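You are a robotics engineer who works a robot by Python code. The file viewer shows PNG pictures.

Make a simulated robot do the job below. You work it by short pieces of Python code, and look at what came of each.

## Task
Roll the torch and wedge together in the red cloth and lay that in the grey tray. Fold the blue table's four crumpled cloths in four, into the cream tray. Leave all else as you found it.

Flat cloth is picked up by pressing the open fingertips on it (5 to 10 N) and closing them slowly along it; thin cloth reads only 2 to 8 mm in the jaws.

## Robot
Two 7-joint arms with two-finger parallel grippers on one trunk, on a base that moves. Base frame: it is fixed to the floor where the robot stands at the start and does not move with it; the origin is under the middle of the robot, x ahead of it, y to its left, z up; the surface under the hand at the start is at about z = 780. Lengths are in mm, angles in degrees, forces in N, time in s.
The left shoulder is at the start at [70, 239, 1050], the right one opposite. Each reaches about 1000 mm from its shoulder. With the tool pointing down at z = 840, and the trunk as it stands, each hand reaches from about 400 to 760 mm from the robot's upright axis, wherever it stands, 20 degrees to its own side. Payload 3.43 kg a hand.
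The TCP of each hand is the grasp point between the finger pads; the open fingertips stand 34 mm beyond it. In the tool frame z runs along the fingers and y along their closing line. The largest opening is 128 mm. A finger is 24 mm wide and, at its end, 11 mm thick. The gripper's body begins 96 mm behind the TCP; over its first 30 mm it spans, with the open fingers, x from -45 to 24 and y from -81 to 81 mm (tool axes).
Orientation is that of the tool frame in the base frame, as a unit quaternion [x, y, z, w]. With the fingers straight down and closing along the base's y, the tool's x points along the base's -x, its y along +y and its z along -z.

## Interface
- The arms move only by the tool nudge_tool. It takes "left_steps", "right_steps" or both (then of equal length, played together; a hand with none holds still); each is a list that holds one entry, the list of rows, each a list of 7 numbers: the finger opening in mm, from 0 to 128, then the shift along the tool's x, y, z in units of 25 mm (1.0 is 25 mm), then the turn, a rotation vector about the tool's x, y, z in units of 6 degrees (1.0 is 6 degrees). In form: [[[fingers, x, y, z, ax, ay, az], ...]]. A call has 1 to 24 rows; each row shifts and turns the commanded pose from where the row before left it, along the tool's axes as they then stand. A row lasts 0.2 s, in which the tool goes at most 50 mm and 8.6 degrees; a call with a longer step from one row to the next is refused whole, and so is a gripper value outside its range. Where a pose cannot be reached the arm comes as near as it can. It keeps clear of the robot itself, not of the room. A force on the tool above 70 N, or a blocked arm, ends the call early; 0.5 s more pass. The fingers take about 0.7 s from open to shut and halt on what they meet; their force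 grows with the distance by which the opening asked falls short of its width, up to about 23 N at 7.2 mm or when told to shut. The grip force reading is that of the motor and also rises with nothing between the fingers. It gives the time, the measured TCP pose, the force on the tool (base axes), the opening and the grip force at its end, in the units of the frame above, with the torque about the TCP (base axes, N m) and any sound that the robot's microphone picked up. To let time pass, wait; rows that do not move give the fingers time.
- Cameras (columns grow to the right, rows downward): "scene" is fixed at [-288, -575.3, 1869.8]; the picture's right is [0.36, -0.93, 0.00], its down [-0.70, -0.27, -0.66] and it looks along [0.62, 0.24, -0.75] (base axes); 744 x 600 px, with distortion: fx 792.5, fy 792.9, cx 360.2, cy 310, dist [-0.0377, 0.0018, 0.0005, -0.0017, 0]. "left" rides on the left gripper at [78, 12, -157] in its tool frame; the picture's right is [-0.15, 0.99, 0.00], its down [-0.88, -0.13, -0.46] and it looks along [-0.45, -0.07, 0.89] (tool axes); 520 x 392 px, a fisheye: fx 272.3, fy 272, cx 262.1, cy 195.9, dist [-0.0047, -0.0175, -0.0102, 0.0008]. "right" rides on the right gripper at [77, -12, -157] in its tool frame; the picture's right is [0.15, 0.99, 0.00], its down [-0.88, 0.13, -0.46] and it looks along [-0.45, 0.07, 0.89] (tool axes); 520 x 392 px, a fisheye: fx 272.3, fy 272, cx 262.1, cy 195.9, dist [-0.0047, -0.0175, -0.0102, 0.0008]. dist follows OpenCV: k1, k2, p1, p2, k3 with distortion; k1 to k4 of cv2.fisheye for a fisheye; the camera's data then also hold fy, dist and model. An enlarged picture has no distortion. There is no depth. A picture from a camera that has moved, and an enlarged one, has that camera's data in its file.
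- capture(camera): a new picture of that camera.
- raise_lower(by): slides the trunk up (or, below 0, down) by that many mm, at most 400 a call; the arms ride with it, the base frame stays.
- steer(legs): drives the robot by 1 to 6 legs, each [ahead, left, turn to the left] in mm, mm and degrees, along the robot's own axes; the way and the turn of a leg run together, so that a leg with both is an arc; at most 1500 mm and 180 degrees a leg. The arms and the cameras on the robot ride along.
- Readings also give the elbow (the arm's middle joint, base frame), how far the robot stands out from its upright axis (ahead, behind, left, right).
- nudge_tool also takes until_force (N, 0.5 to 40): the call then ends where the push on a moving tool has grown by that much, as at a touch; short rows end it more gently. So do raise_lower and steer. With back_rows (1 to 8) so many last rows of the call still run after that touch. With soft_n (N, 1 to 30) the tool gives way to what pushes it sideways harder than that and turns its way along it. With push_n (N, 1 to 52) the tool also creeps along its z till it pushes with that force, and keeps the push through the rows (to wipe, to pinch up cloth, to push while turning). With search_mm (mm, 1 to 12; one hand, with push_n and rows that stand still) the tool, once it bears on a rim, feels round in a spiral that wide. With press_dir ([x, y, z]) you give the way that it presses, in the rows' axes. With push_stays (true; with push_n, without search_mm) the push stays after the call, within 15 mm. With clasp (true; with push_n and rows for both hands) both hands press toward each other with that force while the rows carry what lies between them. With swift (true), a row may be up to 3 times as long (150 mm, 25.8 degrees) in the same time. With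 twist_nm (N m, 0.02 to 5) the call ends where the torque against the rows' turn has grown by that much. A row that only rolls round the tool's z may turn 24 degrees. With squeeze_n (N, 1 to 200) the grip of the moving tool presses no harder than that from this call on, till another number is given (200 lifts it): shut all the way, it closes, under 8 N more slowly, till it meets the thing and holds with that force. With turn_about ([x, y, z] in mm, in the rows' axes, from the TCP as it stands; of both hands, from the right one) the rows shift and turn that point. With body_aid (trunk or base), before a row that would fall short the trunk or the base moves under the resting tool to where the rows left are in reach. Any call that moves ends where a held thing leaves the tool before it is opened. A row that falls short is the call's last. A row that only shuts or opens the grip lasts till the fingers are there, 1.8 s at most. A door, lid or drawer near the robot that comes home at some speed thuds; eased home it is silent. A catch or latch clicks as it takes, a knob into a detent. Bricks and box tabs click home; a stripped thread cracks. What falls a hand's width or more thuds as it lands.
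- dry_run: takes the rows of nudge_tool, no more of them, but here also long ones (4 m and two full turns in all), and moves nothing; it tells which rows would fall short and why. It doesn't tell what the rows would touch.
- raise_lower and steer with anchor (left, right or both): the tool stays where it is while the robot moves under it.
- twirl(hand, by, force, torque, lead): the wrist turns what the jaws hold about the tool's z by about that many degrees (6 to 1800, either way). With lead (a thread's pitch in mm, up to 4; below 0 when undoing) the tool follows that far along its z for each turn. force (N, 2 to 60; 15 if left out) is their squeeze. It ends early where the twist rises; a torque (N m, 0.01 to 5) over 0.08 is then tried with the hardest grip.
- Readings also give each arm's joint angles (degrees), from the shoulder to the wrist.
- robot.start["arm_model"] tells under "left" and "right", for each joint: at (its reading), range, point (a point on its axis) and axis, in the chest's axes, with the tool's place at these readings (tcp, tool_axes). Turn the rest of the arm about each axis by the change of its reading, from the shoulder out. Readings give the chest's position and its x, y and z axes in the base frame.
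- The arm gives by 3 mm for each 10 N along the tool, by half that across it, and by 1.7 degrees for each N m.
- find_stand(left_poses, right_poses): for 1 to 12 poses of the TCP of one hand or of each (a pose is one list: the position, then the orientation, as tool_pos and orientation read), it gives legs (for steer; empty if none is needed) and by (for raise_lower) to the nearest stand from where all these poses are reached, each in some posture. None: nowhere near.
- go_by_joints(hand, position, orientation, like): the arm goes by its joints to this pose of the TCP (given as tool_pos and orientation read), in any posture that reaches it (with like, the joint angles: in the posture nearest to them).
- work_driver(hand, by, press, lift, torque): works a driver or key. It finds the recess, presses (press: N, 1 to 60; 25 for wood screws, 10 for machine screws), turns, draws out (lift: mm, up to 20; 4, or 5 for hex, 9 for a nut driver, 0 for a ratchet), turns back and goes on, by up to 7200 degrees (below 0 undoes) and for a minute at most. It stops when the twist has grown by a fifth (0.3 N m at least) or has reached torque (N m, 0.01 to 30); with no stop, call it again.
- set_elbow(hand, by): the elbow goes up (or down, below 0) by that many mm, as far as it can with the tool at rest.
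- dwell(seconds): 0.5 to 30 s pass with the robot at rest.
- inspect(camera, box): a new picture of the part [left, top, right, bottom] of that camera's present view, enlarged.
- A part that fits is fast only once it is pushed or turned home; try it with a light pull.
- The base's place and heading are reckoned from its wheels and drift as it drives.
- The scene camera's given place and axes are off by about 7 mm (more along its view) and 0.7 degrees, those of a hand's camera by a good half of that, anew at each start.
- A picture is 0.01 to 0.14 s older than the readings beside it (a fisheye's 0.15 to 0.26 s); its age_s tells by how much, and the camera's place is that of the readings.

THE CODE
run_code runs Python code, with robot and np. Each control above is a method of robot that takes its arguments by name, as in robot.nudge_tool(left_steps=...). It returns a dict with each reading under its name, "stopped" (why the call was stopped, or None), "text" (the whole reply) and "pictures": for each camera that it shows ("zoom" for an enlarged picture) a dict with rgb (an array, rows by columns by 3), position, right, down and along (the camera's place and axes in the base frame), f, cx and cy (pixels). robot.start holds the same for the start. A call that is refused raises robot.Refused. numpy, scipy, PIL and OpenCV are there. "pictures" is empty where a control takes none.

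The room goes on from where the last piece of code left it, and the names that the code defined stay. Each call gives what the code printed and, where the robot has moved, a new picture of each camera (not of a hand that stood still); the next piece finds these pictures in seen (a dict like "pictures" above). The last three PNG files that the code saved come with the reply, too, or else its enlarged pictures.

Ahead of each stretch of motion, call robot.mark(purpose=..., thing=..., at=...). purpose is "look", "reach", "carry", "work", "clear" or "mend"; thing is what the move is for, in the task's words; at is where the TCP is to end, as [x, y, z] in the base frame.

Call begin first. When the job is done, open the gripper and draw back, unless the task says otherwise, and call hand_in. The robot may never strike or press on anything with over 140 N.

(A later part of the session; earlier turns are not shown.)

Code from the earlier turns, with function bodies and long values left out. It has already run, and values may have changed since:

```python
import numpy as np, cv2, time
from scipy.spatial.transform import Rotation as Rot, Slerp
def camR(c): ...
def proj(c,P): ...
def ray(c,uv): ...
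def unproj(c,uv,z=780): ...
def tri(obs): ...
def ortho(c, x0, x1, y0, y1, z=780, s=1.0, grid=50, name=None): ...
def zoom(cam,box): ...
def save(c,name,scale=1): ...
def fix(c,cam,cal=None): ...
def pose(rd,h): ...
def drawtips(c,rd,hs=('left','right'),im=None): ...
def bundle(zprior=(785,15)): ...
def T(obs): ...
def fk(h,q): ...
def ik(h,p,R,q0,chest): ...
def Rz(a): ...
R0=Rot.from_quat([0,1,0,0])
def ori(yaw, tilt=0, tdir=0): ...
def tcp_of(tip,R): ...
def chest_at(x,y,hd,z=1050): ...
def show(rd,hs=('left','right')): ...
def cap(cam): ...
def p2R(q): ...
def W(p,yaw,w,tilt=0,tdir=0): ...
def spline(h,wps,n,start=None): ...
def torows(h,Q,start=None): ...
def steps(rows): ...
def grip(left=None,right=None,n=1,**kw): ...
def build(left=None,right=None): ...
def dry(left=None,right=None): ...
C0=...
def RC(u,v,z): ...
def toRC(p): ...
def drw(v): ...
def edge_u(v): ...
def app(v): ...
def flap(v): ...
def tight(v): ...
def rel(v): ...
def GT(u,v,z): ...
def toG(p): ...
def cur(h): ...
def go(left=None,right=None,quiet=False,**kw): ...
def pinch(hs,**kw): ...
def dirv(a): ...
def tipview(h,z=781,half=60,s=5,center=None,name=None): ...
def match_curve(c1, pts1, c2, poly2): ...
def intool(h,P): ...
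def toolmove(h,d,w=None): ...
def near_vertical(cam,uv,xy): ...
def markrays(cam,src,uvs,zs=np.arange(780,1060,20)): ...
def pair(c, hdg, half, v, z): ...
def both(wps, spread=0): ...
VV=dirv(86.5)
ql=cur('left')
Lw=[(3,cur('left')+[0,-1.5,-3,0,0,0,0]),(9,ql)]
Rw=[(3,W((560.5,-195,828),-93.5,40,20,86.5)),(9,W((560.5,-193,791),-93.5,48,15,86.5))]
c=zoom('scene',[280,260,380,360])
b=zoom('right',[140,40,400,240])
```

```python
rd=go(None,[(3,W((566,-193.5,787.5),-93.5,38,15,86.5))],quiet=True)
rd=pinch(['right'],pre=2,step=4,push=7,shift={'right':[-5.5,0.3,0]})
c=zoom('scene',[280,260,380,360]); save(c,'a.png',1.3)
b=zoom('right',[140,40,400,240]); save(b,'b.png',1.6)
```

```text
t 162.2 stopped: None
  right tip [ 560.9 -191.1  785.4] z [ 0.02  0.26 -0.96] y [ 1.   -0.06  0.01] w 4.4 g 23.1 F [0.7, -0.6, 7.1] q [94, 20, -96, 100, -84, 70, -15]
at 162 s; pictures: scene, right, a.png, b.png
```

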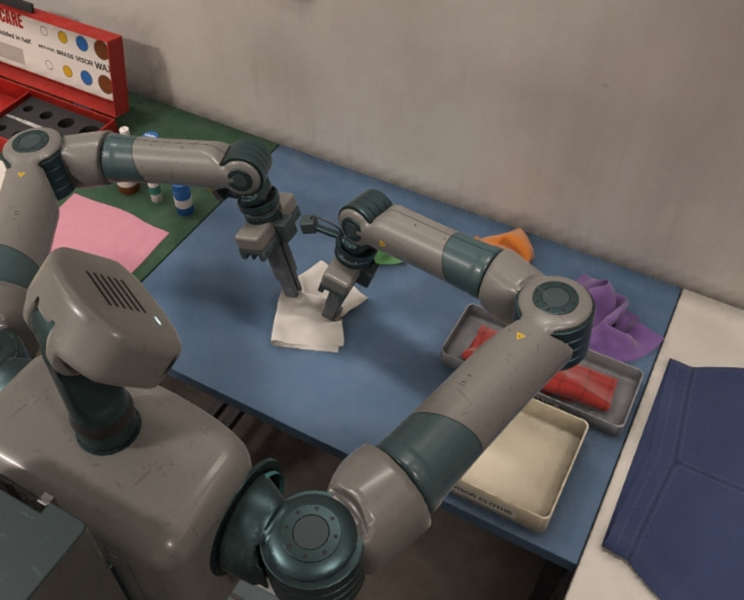

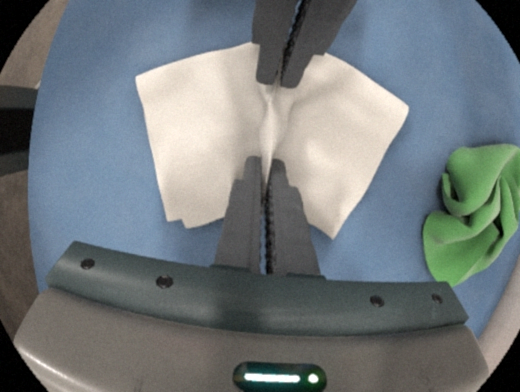

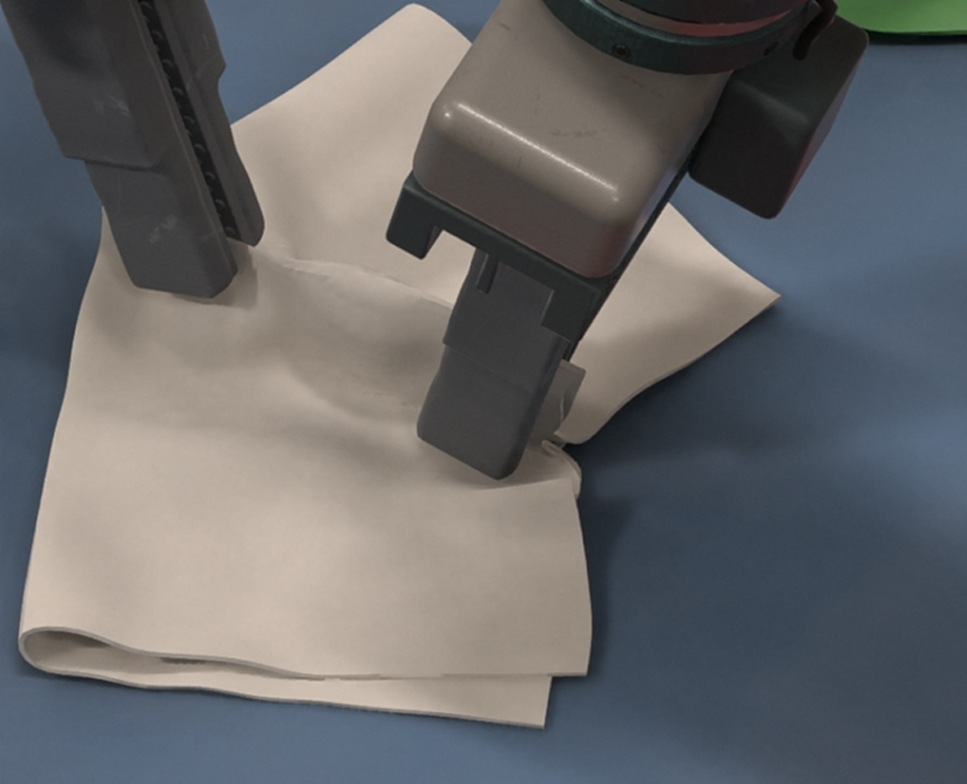

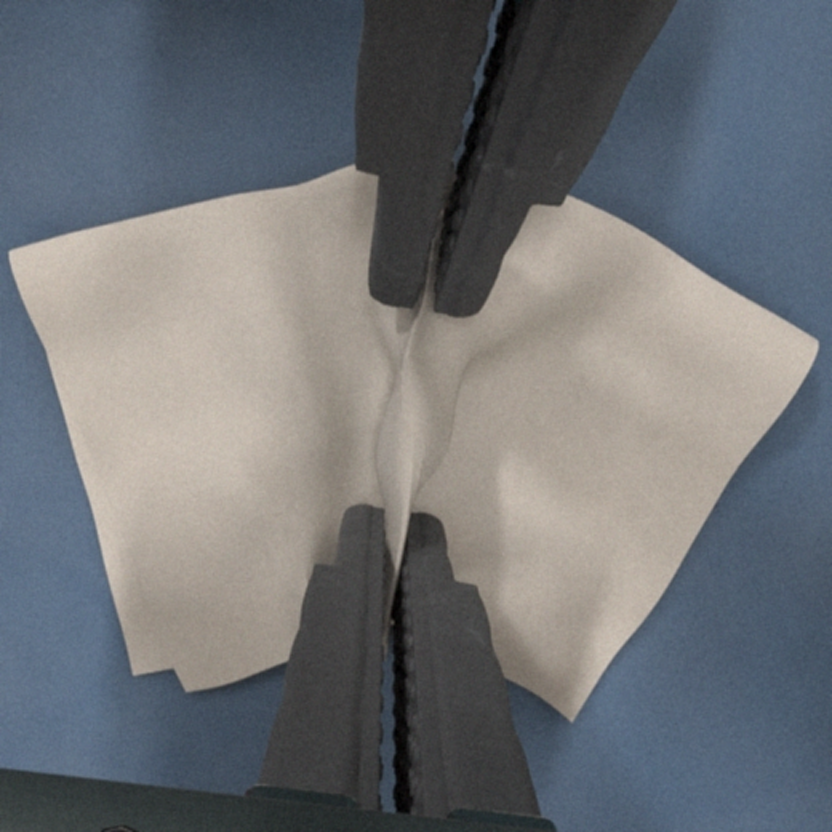

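```python
T0=np.array([388,-558.]); HT=-6.5
def TR(u,v,z): return np.r_[T0,0]+u*dirv(HT)+v*dirv(HT+90)+[0,0,z]
def hands2(c,hdg,z,dz,gap,lean,tl=(15,15),w=0):
    # two hands side by side on a ridge; c midpoint, hdg travel heading, z left tip height, right tip dz lower; lean: wrists ahead
    out=[]
    for sg,t,zz in ((1,tl[0],z),(-1,tl[1],z-dz)):
        p=np.r_[c[:2],zz]+sg*gap/2*dirv(hdg+90)
        R=Rot.from_rotvec(np.radians(lean)*dirv(hdg+90))*ori(hdg-90,t,hdg-90*sg)
        out.append((p,R))
    # turn the tips about their midline with the lean
    res=[]
    for (p,R),sg in zip(out,(1,-1)):
        if sg<0: p=p+[0,0,dz]+Rot.from_rotvec(np.radians(lean)*dirv(hdg+90)).apply([0,0,-dz])
        zt=R.apply([0,0,1]); t=np.degrees(np.arccos(-zt[2])); d=np.degrees(np.arctan2(zt[1],zt[0]))
        M=((ori(0,t,d)*R0.inv()).inv()*R*R0.inv()).as_matrix(); y=np.degrees(np.arctan2(M[1,0],M[0,0]))
        res.append(W(p,y,w,t,d))
    return res
def path2(wps,**kw):
    L=[];R_=[]
    for t,c,hdg,z,lean,*rest in wps:
        k=dict(kw); k.update(rest[0] if rest else {}); l,r_=hands2(c,hdg,z,lean=lean,**k); L.append((t,l)); R_.append((t,r_))
    return L,R_
print(cur('left').round(1),cur('right').round(1)); print([x.round(1) for x in hands2(TR(0,0,0),HT,800,24,70,30)])
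KW=dict(dz=24,gap=70)
Lw,Rw=path2([(8,(560,-160),-3.5,925,0),(14,(490,-290),-5,962,4),(21,(400,-420),-6.5,965,10)],**KW)
dry(Lw,Rw)
L2,R2=path2([(8,(560,-160),-3.5,925,0),(14,(490,-290),-5,962,4),(21,(380,-470),-6.5,965,14),(26,TR(-68,3,0),HT,950,18),(32,TR(-68,3,0),HT,897,20),(44,TR(46,3,0),HT,812,30)],**KW)
dry(L2,R2)
```

```text
[ 563.7 -121.   810.3  -93.3   -1.3  -15.     0. ] [ 560.9 -191.1  783.1  -93.2    1.2   15.3    0. ]
[array([ 392. , -523.2,  800. ,  -92.5,  -30.9,  -12.3,    0. ]), array([ 372.1, -591.4,  779.2, -100.5,  -27.3,   18.9,    0. ])]
21 rows every row is in reach
44 rows every row is in reach
at 162 s; pictures: scene
```

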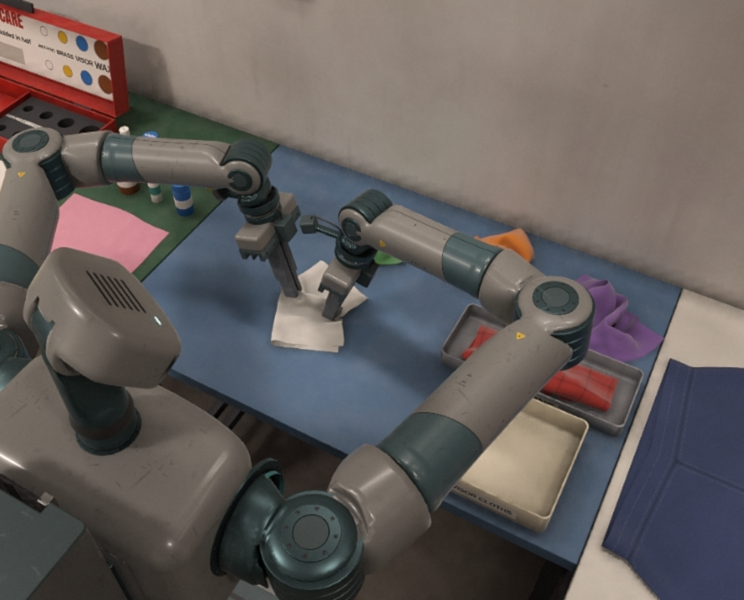

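```python
robot.mark(purpose='carry',thing='white cloth, to the cream tray',at=TR(55,-30,820).tolist())
rd=go(Lw,Rw)
c=zoom('scene',[350,290,510,450]); save(c,'a.png',1.2)
b=zoom('right',[140,40,400,240]); save(b,'b.png',1.4); a=zoom('left',[140,40,400,240]); save(a,'c.png',1.4)
```

```text
rows 21 t 167.8 stopped: None
  left tip [ 402.2 -385.2  963.2] z [-0.19 -0.24 -0.95] y [ 0.98 -0.11 -0.17] w 3.2 g 22.7 F [0.0, 0.2, -1.4] q [105, 3, -81, 97, 113, -82, 8]
  right tip [ 391.6 -453.7  941.7] z [-0.14  0.27 -0.95] y [ 0.98 -0.11 -0.18] w 4.4 g 23.2 F [-0.8, -1.2, 0.5] q [106, 59, -85, 120, -58, 93, -24]
at 168 s; pictures: scene, right, left, a.png, b.png, c.png
```

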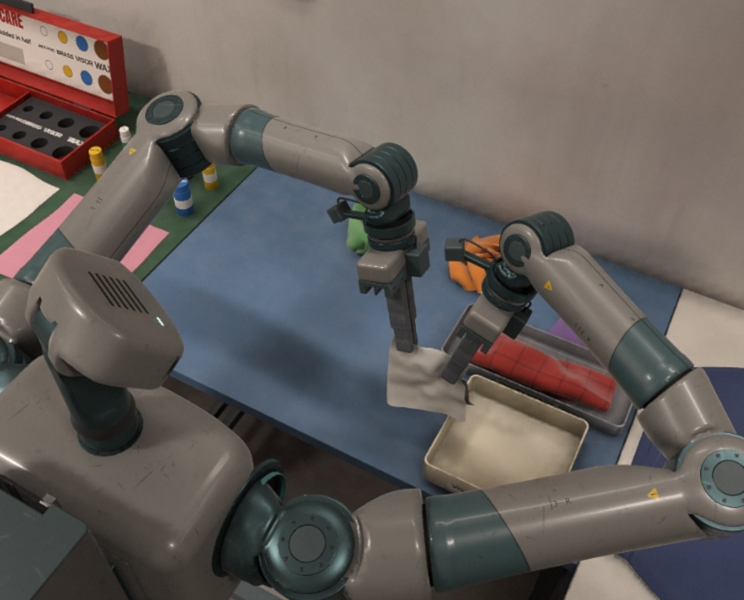

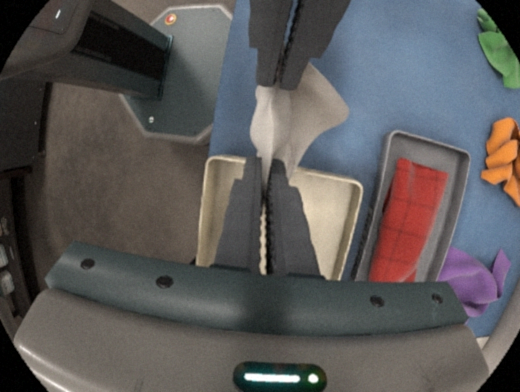

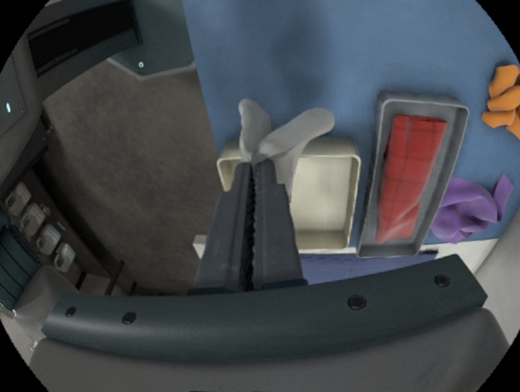

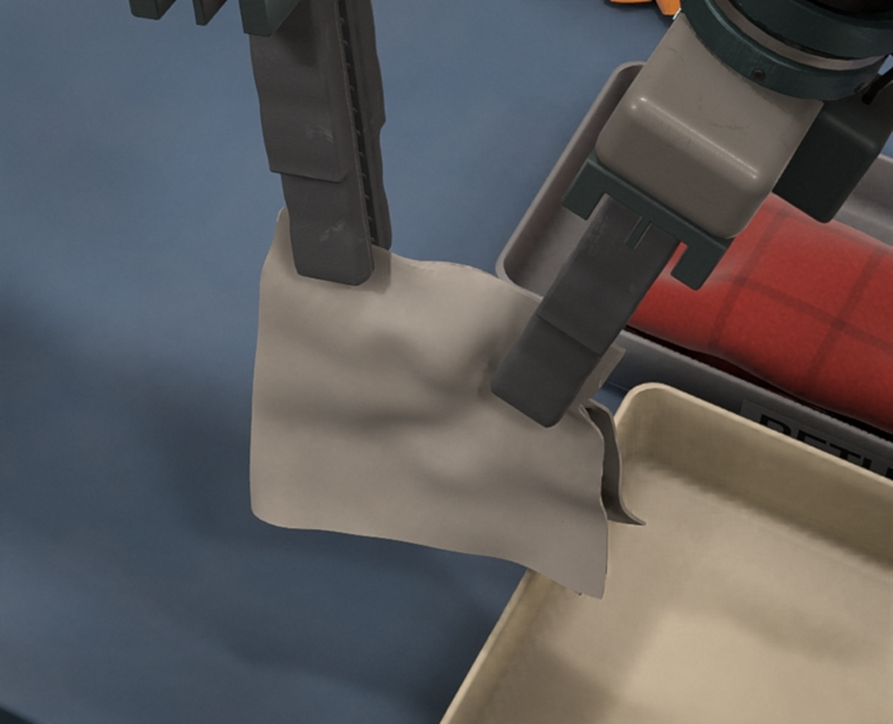

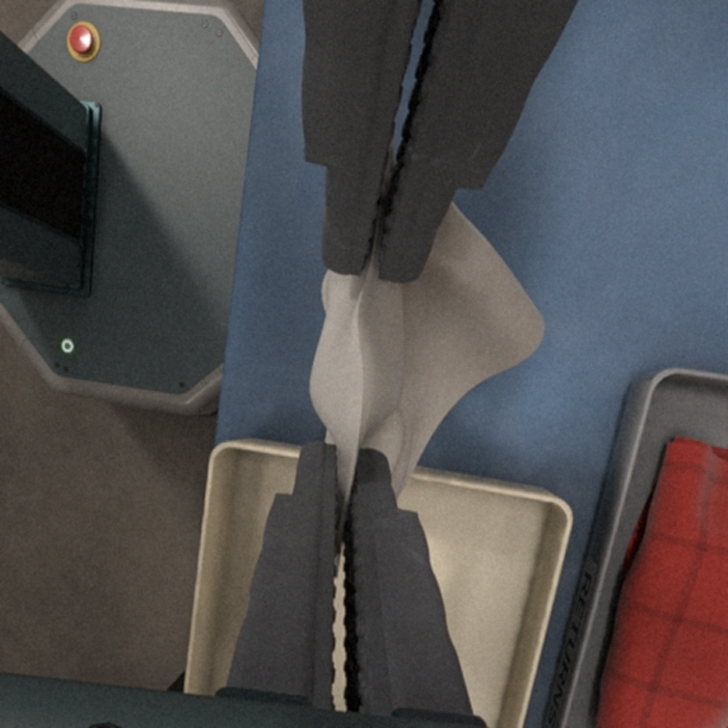

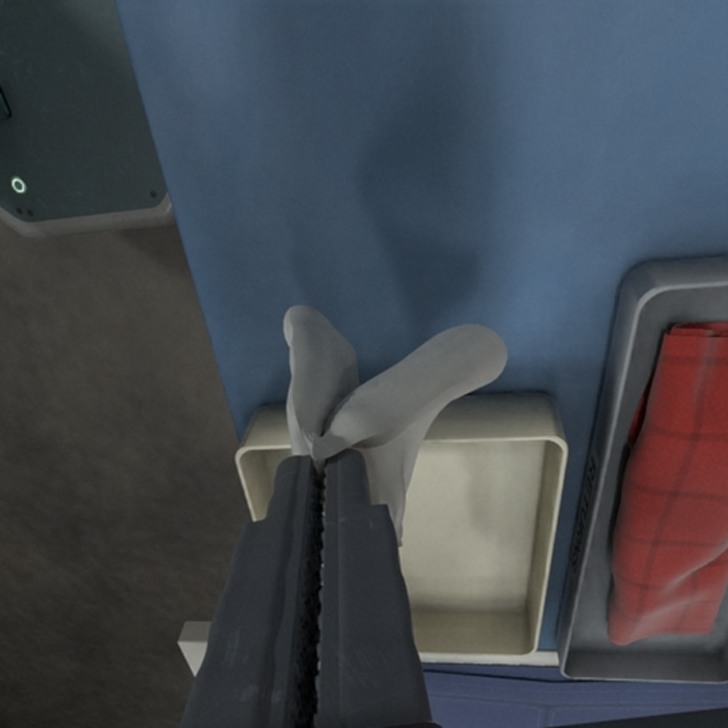

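```python
rr=fix(b,'right'); ll=fix(a,'left'); s1=fix(c,'scene'); k=1/1.4
for n,o in {'far half, fold corner':[(rr,np.array((540,330))*k),(ll,np.array((500,358))*k)],'near half, fold corner':[(s1,np.array((256,517))/1.2),(ll,np.array((296,312))*k)],
  'far half, open corner':[(s1,np.array((645,523))/1.2),(ll,np.array((402,545))*k)]}.items(): print(n,T(o))
print(near_vertical(s1,np.array((602,597))/1.2,(392,-480)))
print(near_vertical(s1,np.array((283,208))/1.2,(406,-365)))
for lean,u in ((35,-160),(30,-140)):
    L2,R2=path2([(8,TR(u,40,0),HT,955,lean),(14,TR(u,3,0),HT,925,lean),(22,TR(-60,3,0),HT,905,lean),(30,TR(46,3,0),HT,812,30)],**KW); dry(L2,R2)
for lean in (0,-15,-25):
    L2,R2=path2([(8,TR(70,3,0),HT,955,0),(14,TR(70,3,0),HT,900,0),(24,TR(-46,3,0),HT,812,lean)],**KW); dry(L2,R2)
```

```text
far half, fold corner (array([ 462.6, -397.9,  872.3]), [1.2, 1.2])
near half, fold corner (array([ 376.3, -369.7,  846.5]), [2.2, 2.2])
far half, open corner (array([ 403.4, -495.8,  874.9]), [1.4, 1.4])
[ 392.9 -486.8  838.4]
[ 405.  -361.7  977.4]
30 rows every row is in reach
30 rows every row is in reach
24 rows every row is in reach
24 rows every row is in reach
24 rows every row is in reach
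at 168 s; pictures: scene
```

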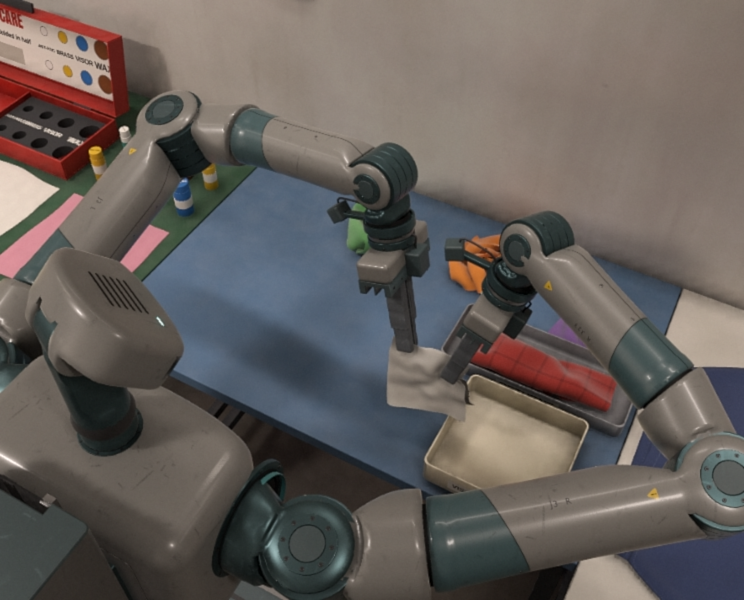

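```python
Lw,Rw=path2([(8,TR(48,12,0),HT,962,-6),(13,TR(50,5,0),HT,915,-14),(17,TR(30,5,0),HT,892,-18)],**KW)
dry(Lw,Rw)
rd=go(Lw,Rw)
c=zoom('scene',[410,330,610,520]); save(c,'a.png',1.2)
b=zoom('right',[140,40,440,260]); save(b,'b.png',1.4); a=zoom('left',[140,40,440,260]); save(a,'c.png',1.4)
```

```text
17 rows every row is in reach
rows 17 t 172.0 stopped: None
  left tip [ 422.  -520.9  891.6] z [ 0.26 -0.29 -0.92] y [ 0.95 -0.11  0.3 ] w 3.2 g 23.1 F [1.6, -0.5, -0.9] q [109, -15, -94, 92, 87, -72, 18]
  right tip [ 421.8 -592.2  868.4] z [ 0.33  0.23 -0.92] y [ 0.94 -0.1   0.31] w 4.4 g 22.8 F [0.3, -0.8, 0.0] q [96, 84, -85, 129, -84, 75, -47]
at 172 s; pictures: scene, right, left, a.png, b.png, c.png
```

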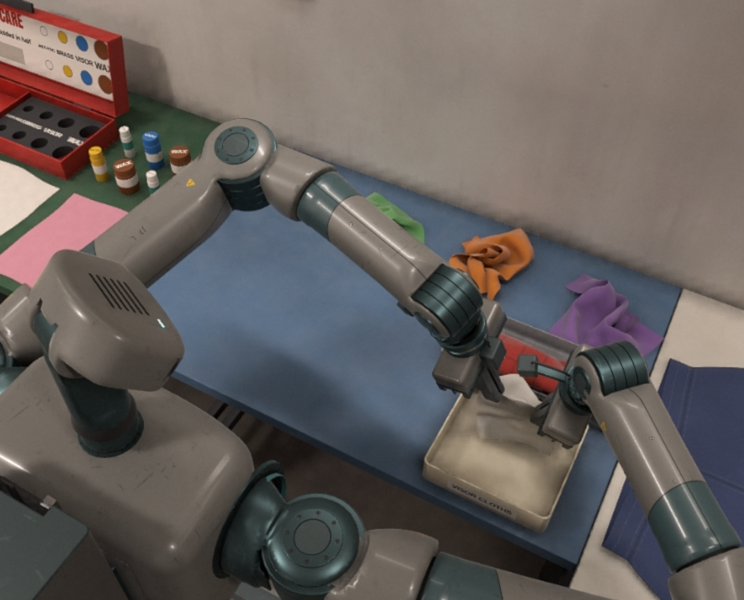

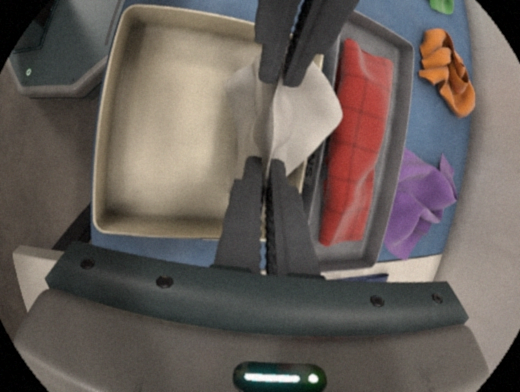

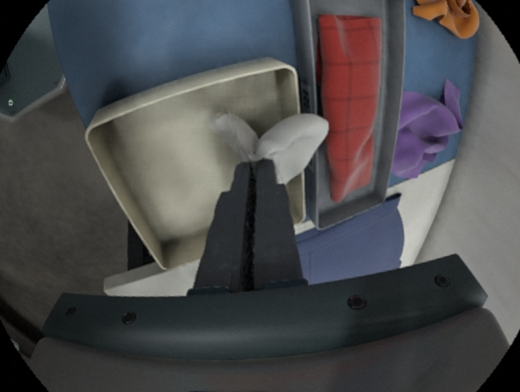

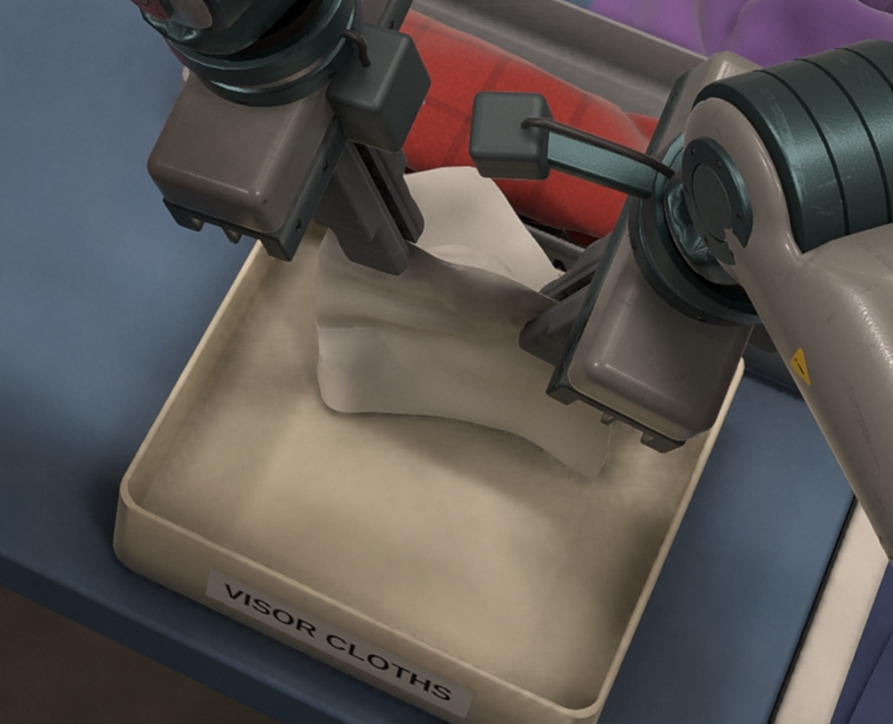

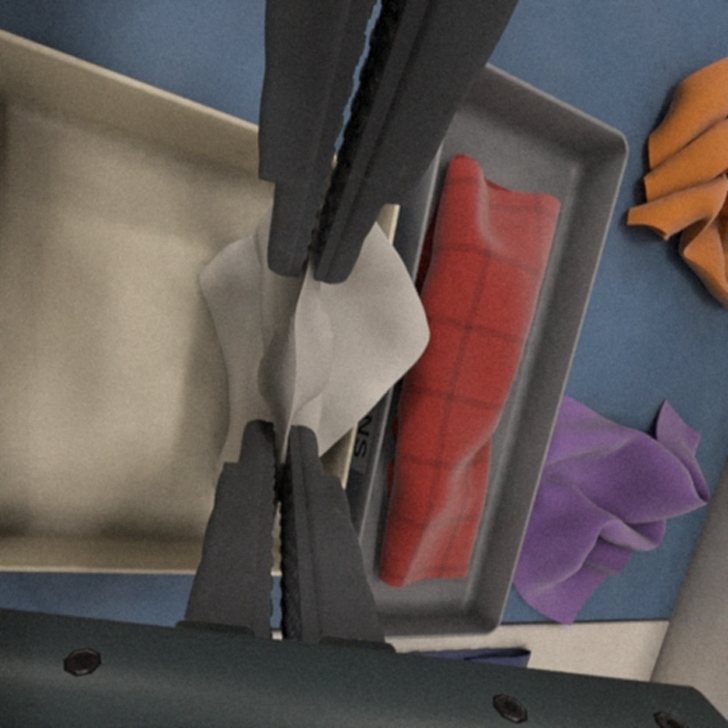

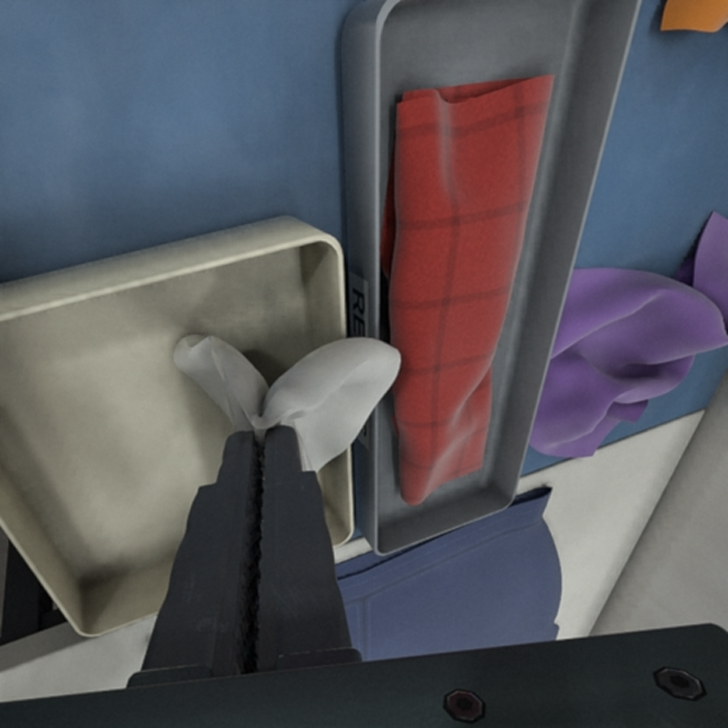

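```python
def toT(p): p=np.atleast_2d(p); d=p[:,:3]-np.r_[T0,0]; return np.c_[d@dirv(HT),d@dirv(HT+90),p[:,2]].round(1)
rr=fix(b,'right'); ll=fix(a,'left'); s1=fix(c,'scene'); k=1/1.4
for n,o in {'far half, fold corner':[(rr,np.array((428,340))*k),(ll,np.array((398,358))*k)],'near half, fold corner':[(s1,np.array((333,408))/1.2),(rr,np.array((201,277))*k),(ll,np.array((178,358))*k)]}.items(): P,e=tri(o); print(n,toT(P),e)
print(toT(match_curve(s1,np.array([(380,414),(440,420),(500,432),(540,450)])/1.2,rr,np.array([(201,277),(212,320),(226,370),(228,420),(222,465),(210,520)])*k)))
print('open corner z786',toT(unproj(s1,np.array((598,478))/1.2,788)))
print(toT(cur('left')),toT(cur('right')))
```

```text
far half, fold corner [[125.4  28.8 831.9]] [0.8, 0.8]
near half, fold corner [[ 16.2  44.1 786.3]] [1.5, 1.9, 2.5]
[[ 20.7  26.6 788.7]
 [ 31.2   3.8 786.4]
 [ 35.7 -20.7 789.4]
 [ 37.4 -38.1 786.2]]
open corner z786 [[ 34.9 -63.9 788. ]]
[[ 29.6  40.7 891.6]] [[ 37.4 -30.1 868.4]]
at 172 s; pictures: none, as the robot has not moved
```

```python
Lw,Rw=path2([(4,TR(45,5,0),HT,945,-16),(9,TR(105,5,0),HT,958,-12),(12,TR(120,5,0),HT,934,-12),(17,TR(72,5,0),HT,915,-16),(22,TR(28,5,0),HT,876,-22)],**KW)
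dry(Lw,Rw)
robot.mark(purpose='mend',thing='white cloth, its stubbed end',at=TR(-38,-30,832).tolist())
rd=go(Lw,Rw)
c=zoom('scene',[410,330,610,520]); save(c,'a.png',1.2)
b=zoom('right',[140,40,440,260]); save(b,'b.png',1.4); a=zoom('left',[140,40,440,260]); save(a,'c.png',1.4)
```

```text
22 rows every row is in reach
rows 22 t 177.4 stopped: None
  left tip [ 420.8 -520.8  875.4] z [ 0.33 -0.3  -0.9 ] y [ 0.92 -0.11  0.37] w 3.2 g 23.2 F [1.9, -0.2, -0.5] q [110, -16, -96, 95, 81, -71, 24]
  right tip [ 421.6 -591.4  854.1] z [ 0.39  0.21 -0.9 ] y [ 0.92 -0.11  0.37] w 4.4 g 22.5 F [0.3, -0.5, 0.1] q [94, 86, -85, 132, -89, 70, -46]
at 177 s; pictures: scene, right, left, a.png, b.png, c.png
```

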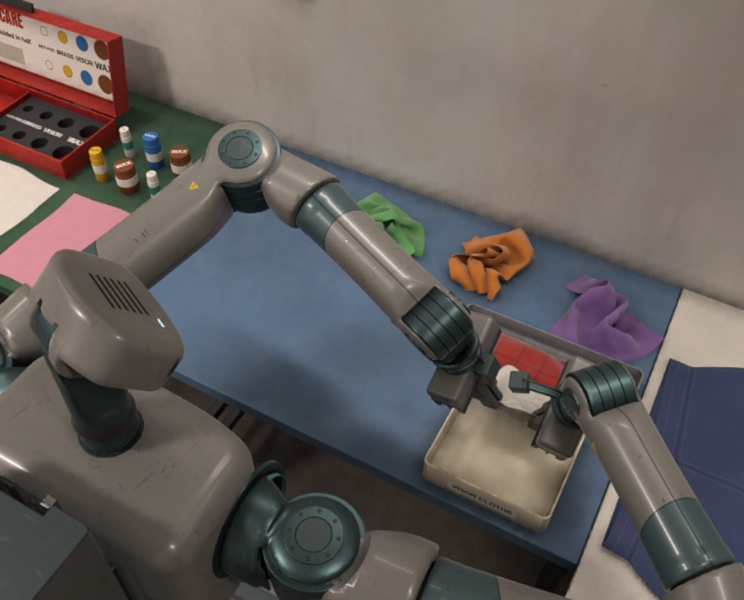

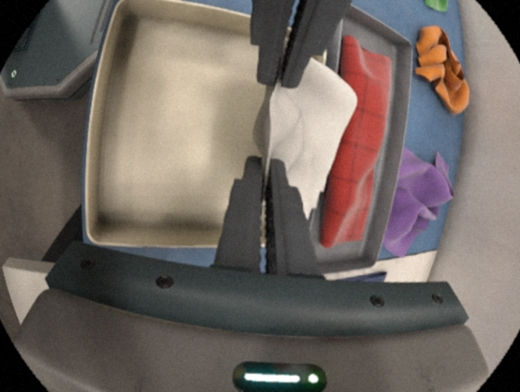

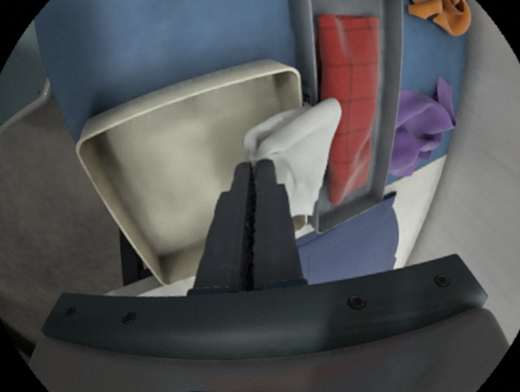

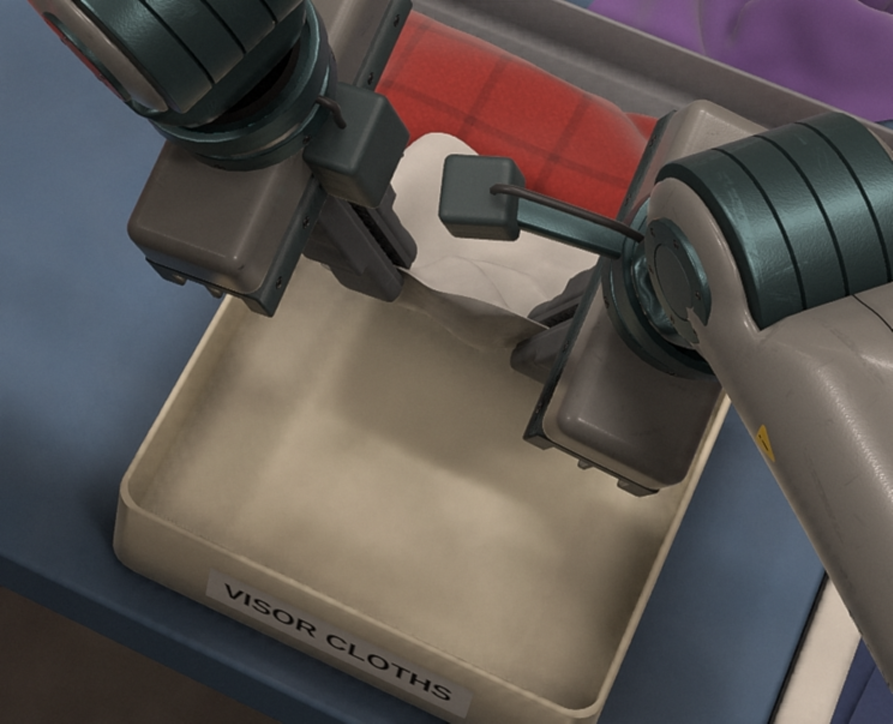

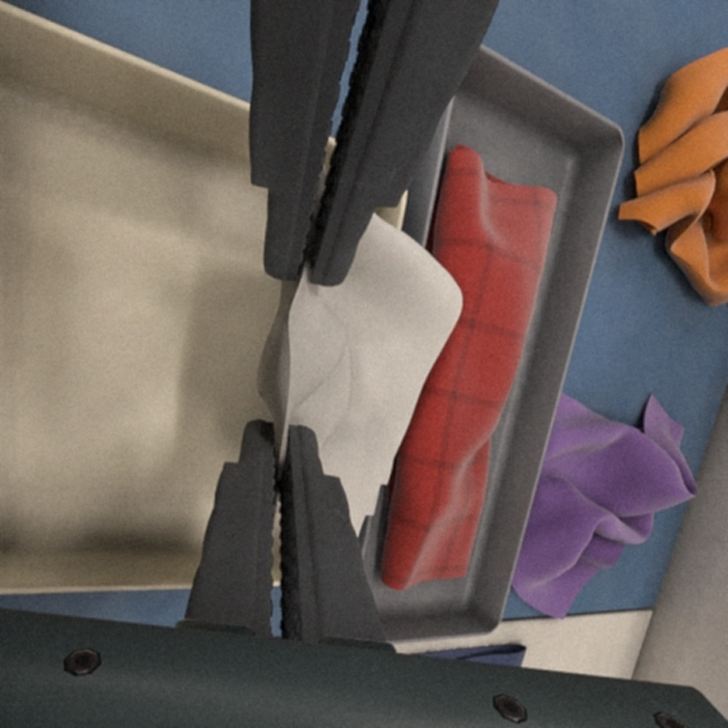

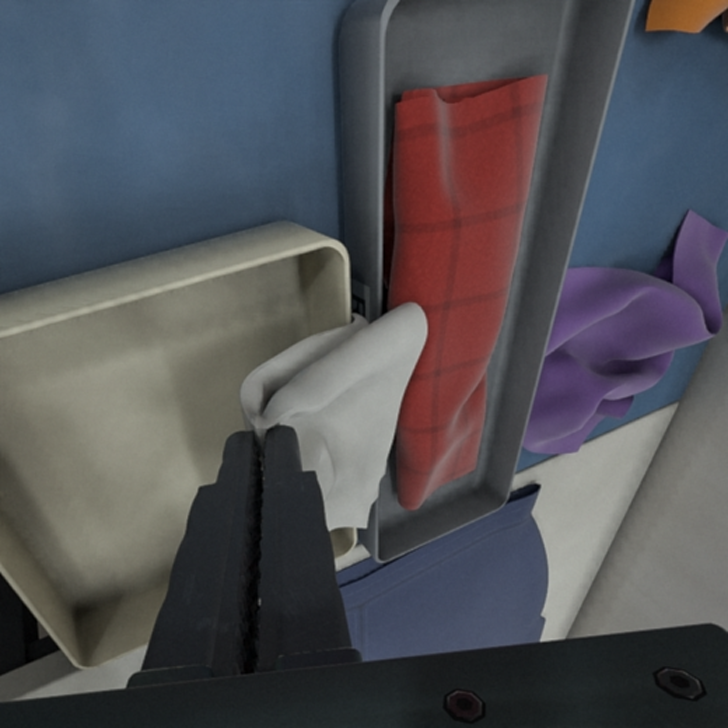

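```python
Lw,Rw=path2([(5,TR(-8,4,0),HT,846,-26),(11,TR(-40,3,0),HT,825,-28)],**KW)
dry(Lw,Rw)
robot.mark(purpose='carry',thing='white cloth, to the cream tray',at=TR(-44,-40,833).tolist())
rd=go(Lw,Rw)
c=zoom('scene',[410,350,610,540]); save(c,'a.png',1.2)
b=zoom('right',[140,40,440,260]); save(b,'b.png',1.4); a=zoom('left',[140,40,440,260]); save(a,'c.png',1.4)
```

```text
11 rows every row is in reach
rows 11 t 180.1 stopped: None
  left tip [ 352.6 -516.4  825.1] z [ 0.43 -0.31 -0.85] y [ 0.87 -0.1   0.48] w 3.2 g 22.9 F [2.4, -1.0, -0.5] q [107, -23, -99, 105, 69, -77, 41]
  right tip [ 355.2 -587.7  802.9] z [ 0.48  0.21 -0.85] y [ 0.88 -0.1   0.47] w 4.4 g 23.2 F [0.3, -0.4, -0.2] q [91, 98, -94, 144, -103, 58, -46]
at 180 s; pictures: scene, right, left, a.png, b.png, c.png
```

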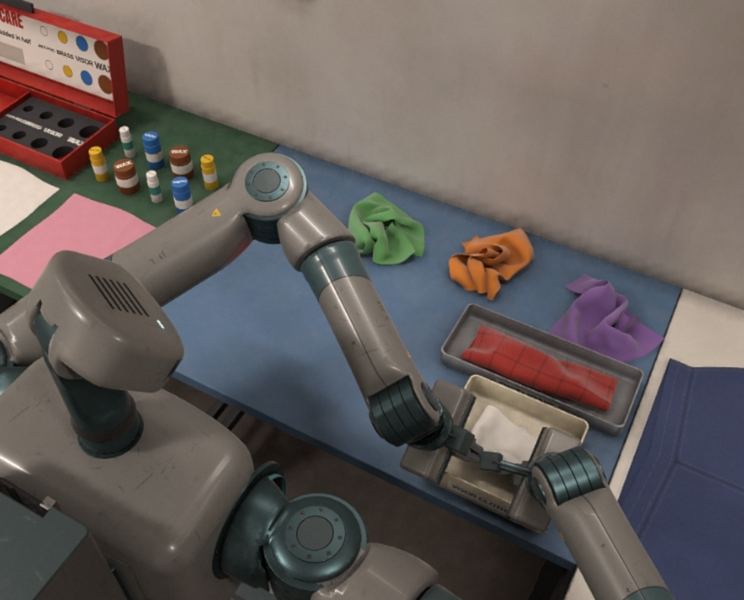

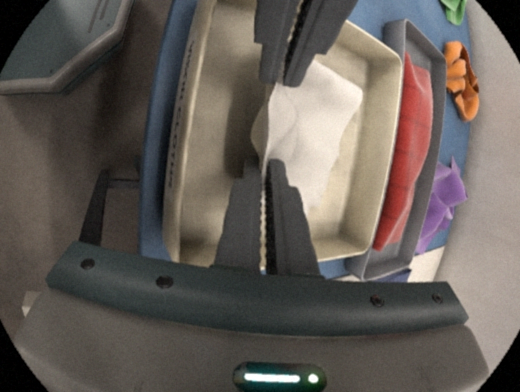

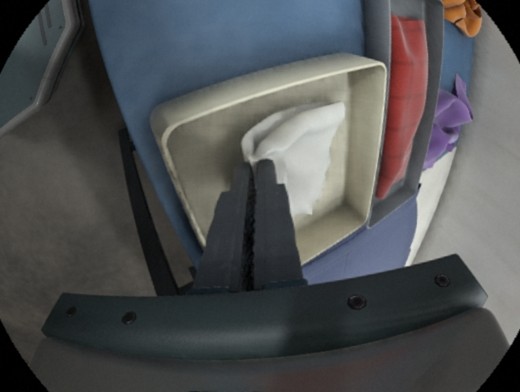

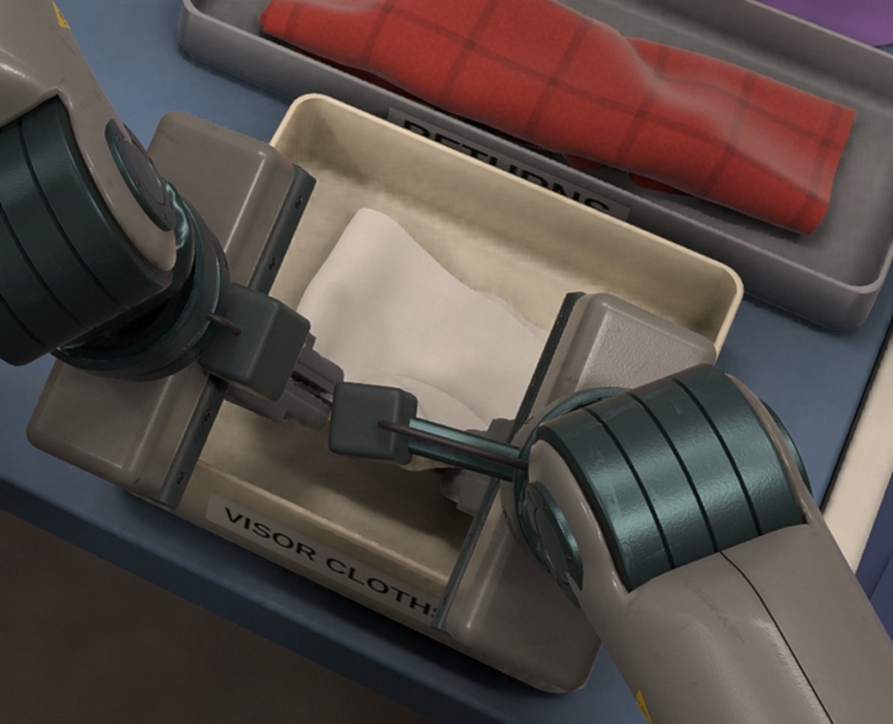

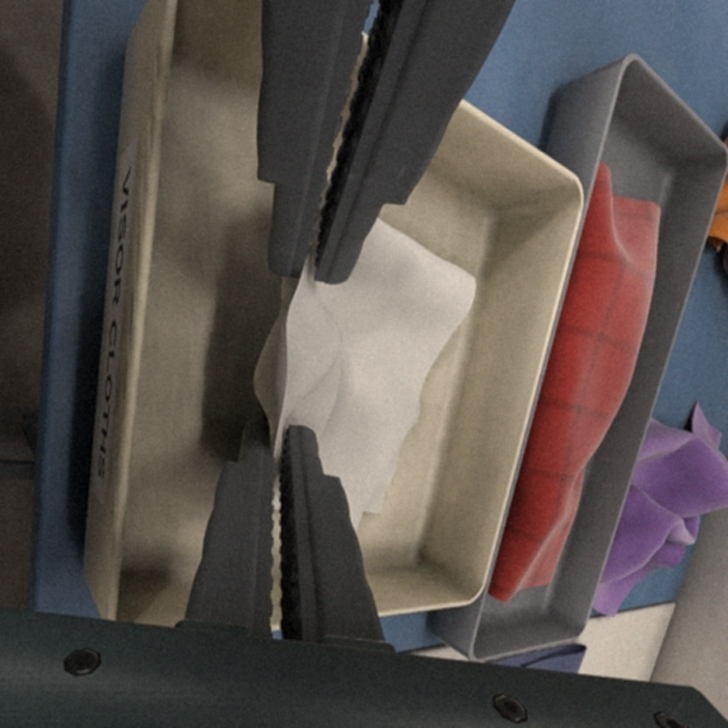

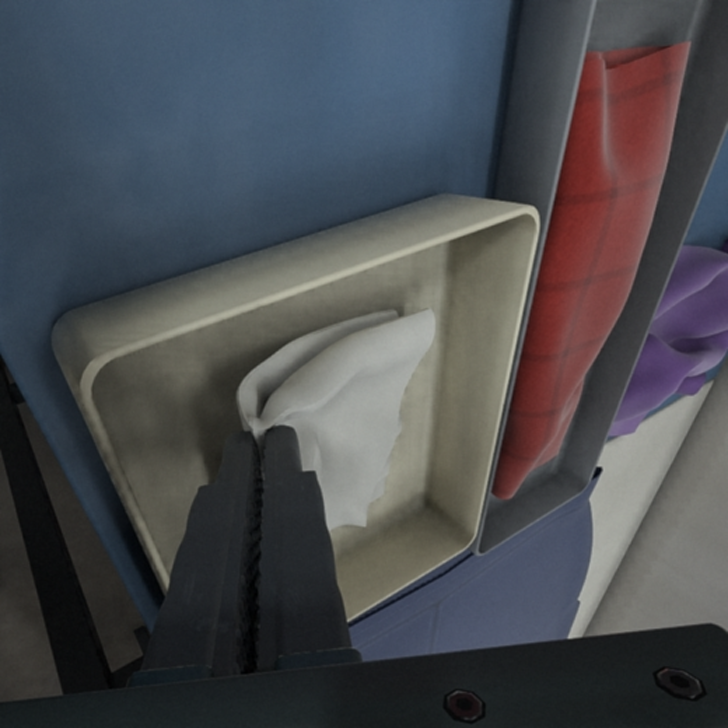

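```python
Lw,Rw=path2([(3,TR(-43,3,0),HT,826,-24,dict(w=20,dz=21)),(7,TR(-55,3,0),HT,828,-12,dict(w=22,dz=14)),(11,TR(-50,5,0),HT,880,-6,dict(w=24,dz=5,gap=90))],**KW)
Lw+=[(16,W((470,-330,915),-85,26,12,-70)),(24,W((660,-110,885),-60,28,10,-30))]
Rw+=[(16,W((420,-580,905),-92,26,8,80)),(24,W((540,-430,900),-75,28,0,80))]
dry(Lw,Rw)
robot.mark(purpose='clear',thing='white cloth',at=[660,-110,918])
rd=go(Lw,Rw)
c=zoom('scene',[410,360,610,540]); save(c,'a.png',1.2)
b=zoom('right',[0,40,260,300]); save(b,'b.png',1.6)
```

```text
28 rows every row is in reach
rows 28 t 187.1 stopped: None
  left tip [ 660.2 -110.   887.2] z [ 0.15 -0.09 -0.98] y [0.86 0.5  0.09] w 28.0 g 0.2 F [0.2, -0.1, 0.3] q [102, 32, -92, 97, 93, -86, 12]
  right tip [ 539.7 -428.4  900.5] z [ 0. -0. -1.] y [0.97 0.26 0.  ] w 27.6 g 0.1 F [-0.7, 0.2, 0.2] q [101, 40, -86, 105, -80, 98, -46]
at 187 s; pictures: scene, right, left, a.png, b.png
```

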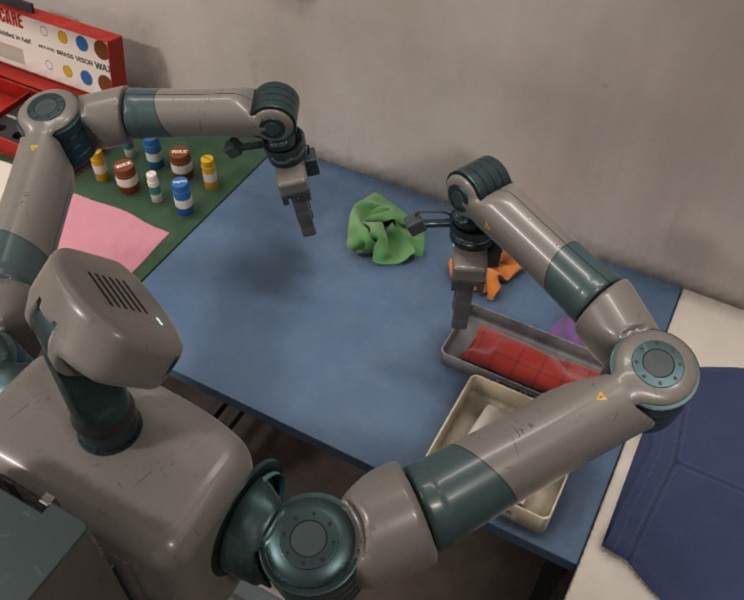

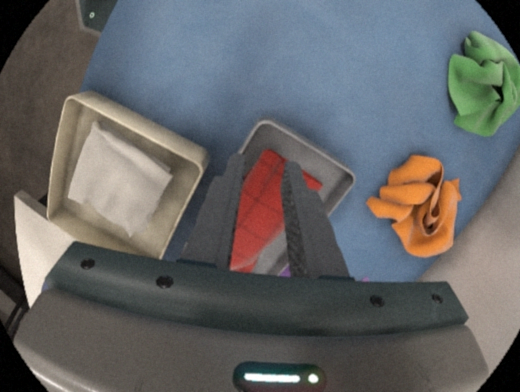

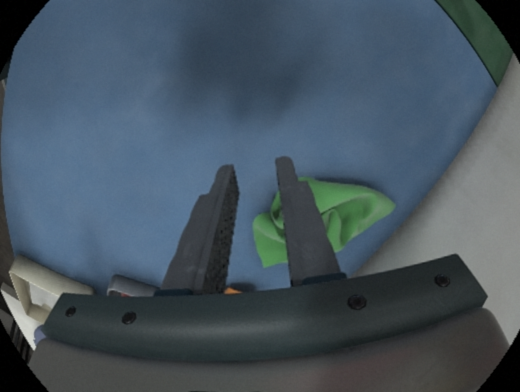

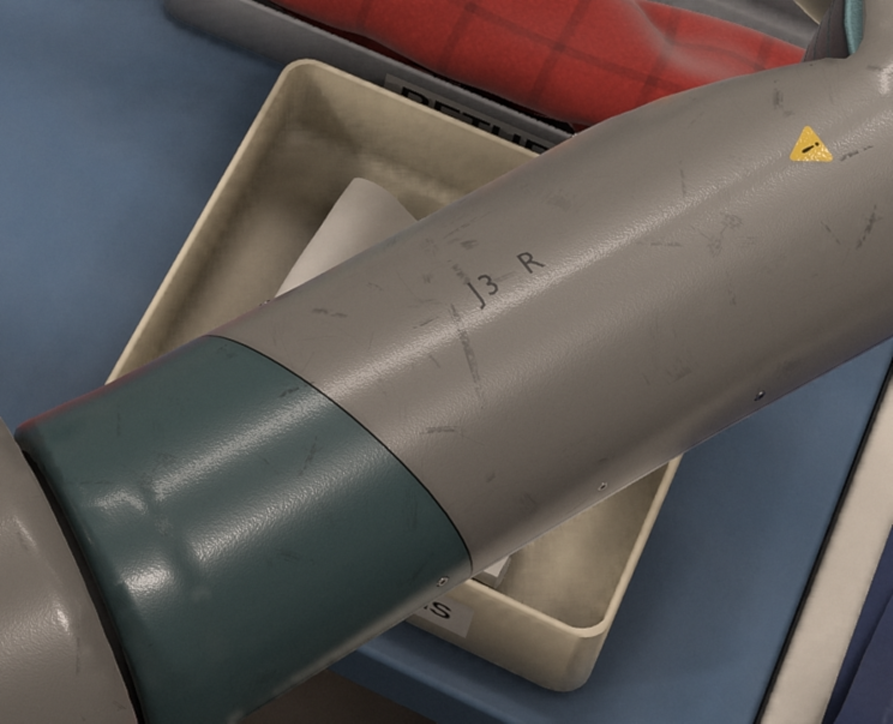

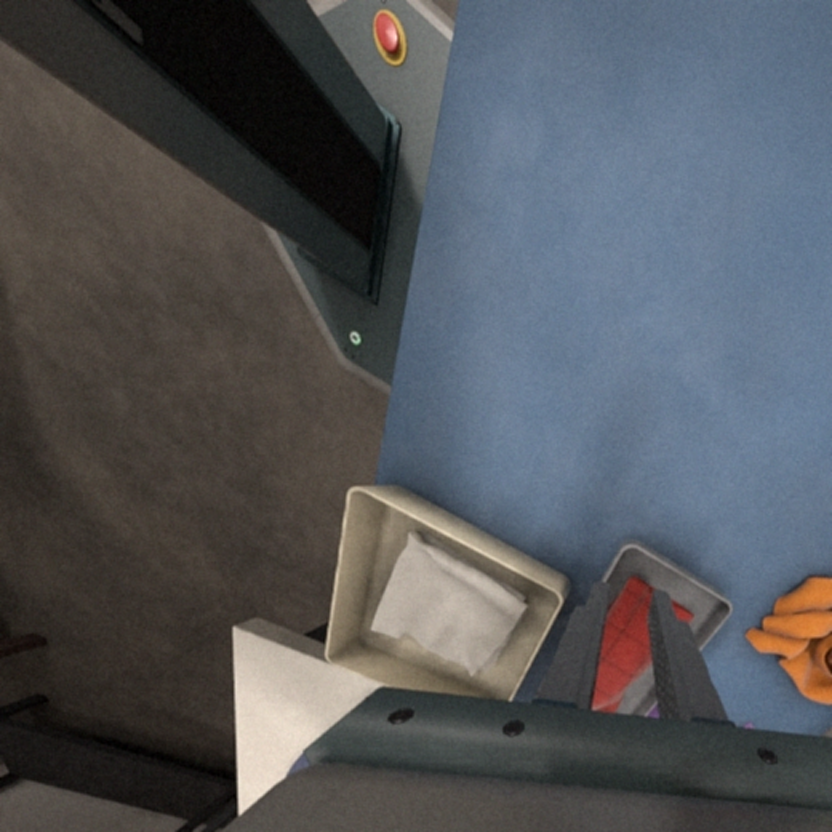

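```python
b=zoom('right',[55,110,185,250])
im=ortho(fix(b,'right'),290,490,-660,-460,z=792,s=4,grid=20); save(np.hstack([im,cv2.resize(b['rgb'],(800,800),interpolation=cv2.INTER_CUBIC)]),'a.png')
G2=zoom('right',[440,20,520,145]); G3=zoom('left',[245,160,405,280])
save(np.hstack([cv2.resize(G2['rgb'],(850,850),interpolation=cv2.INTER_CUBIC),cv2.resize(G3['rgb'],(850,850),interpolation=cv2.INTER_CUBIC)]),'b.png')
save(C0['green'],'c.png',1.6)
```

```text
at 187 s; pictures: a.png, b.png, c.png
```

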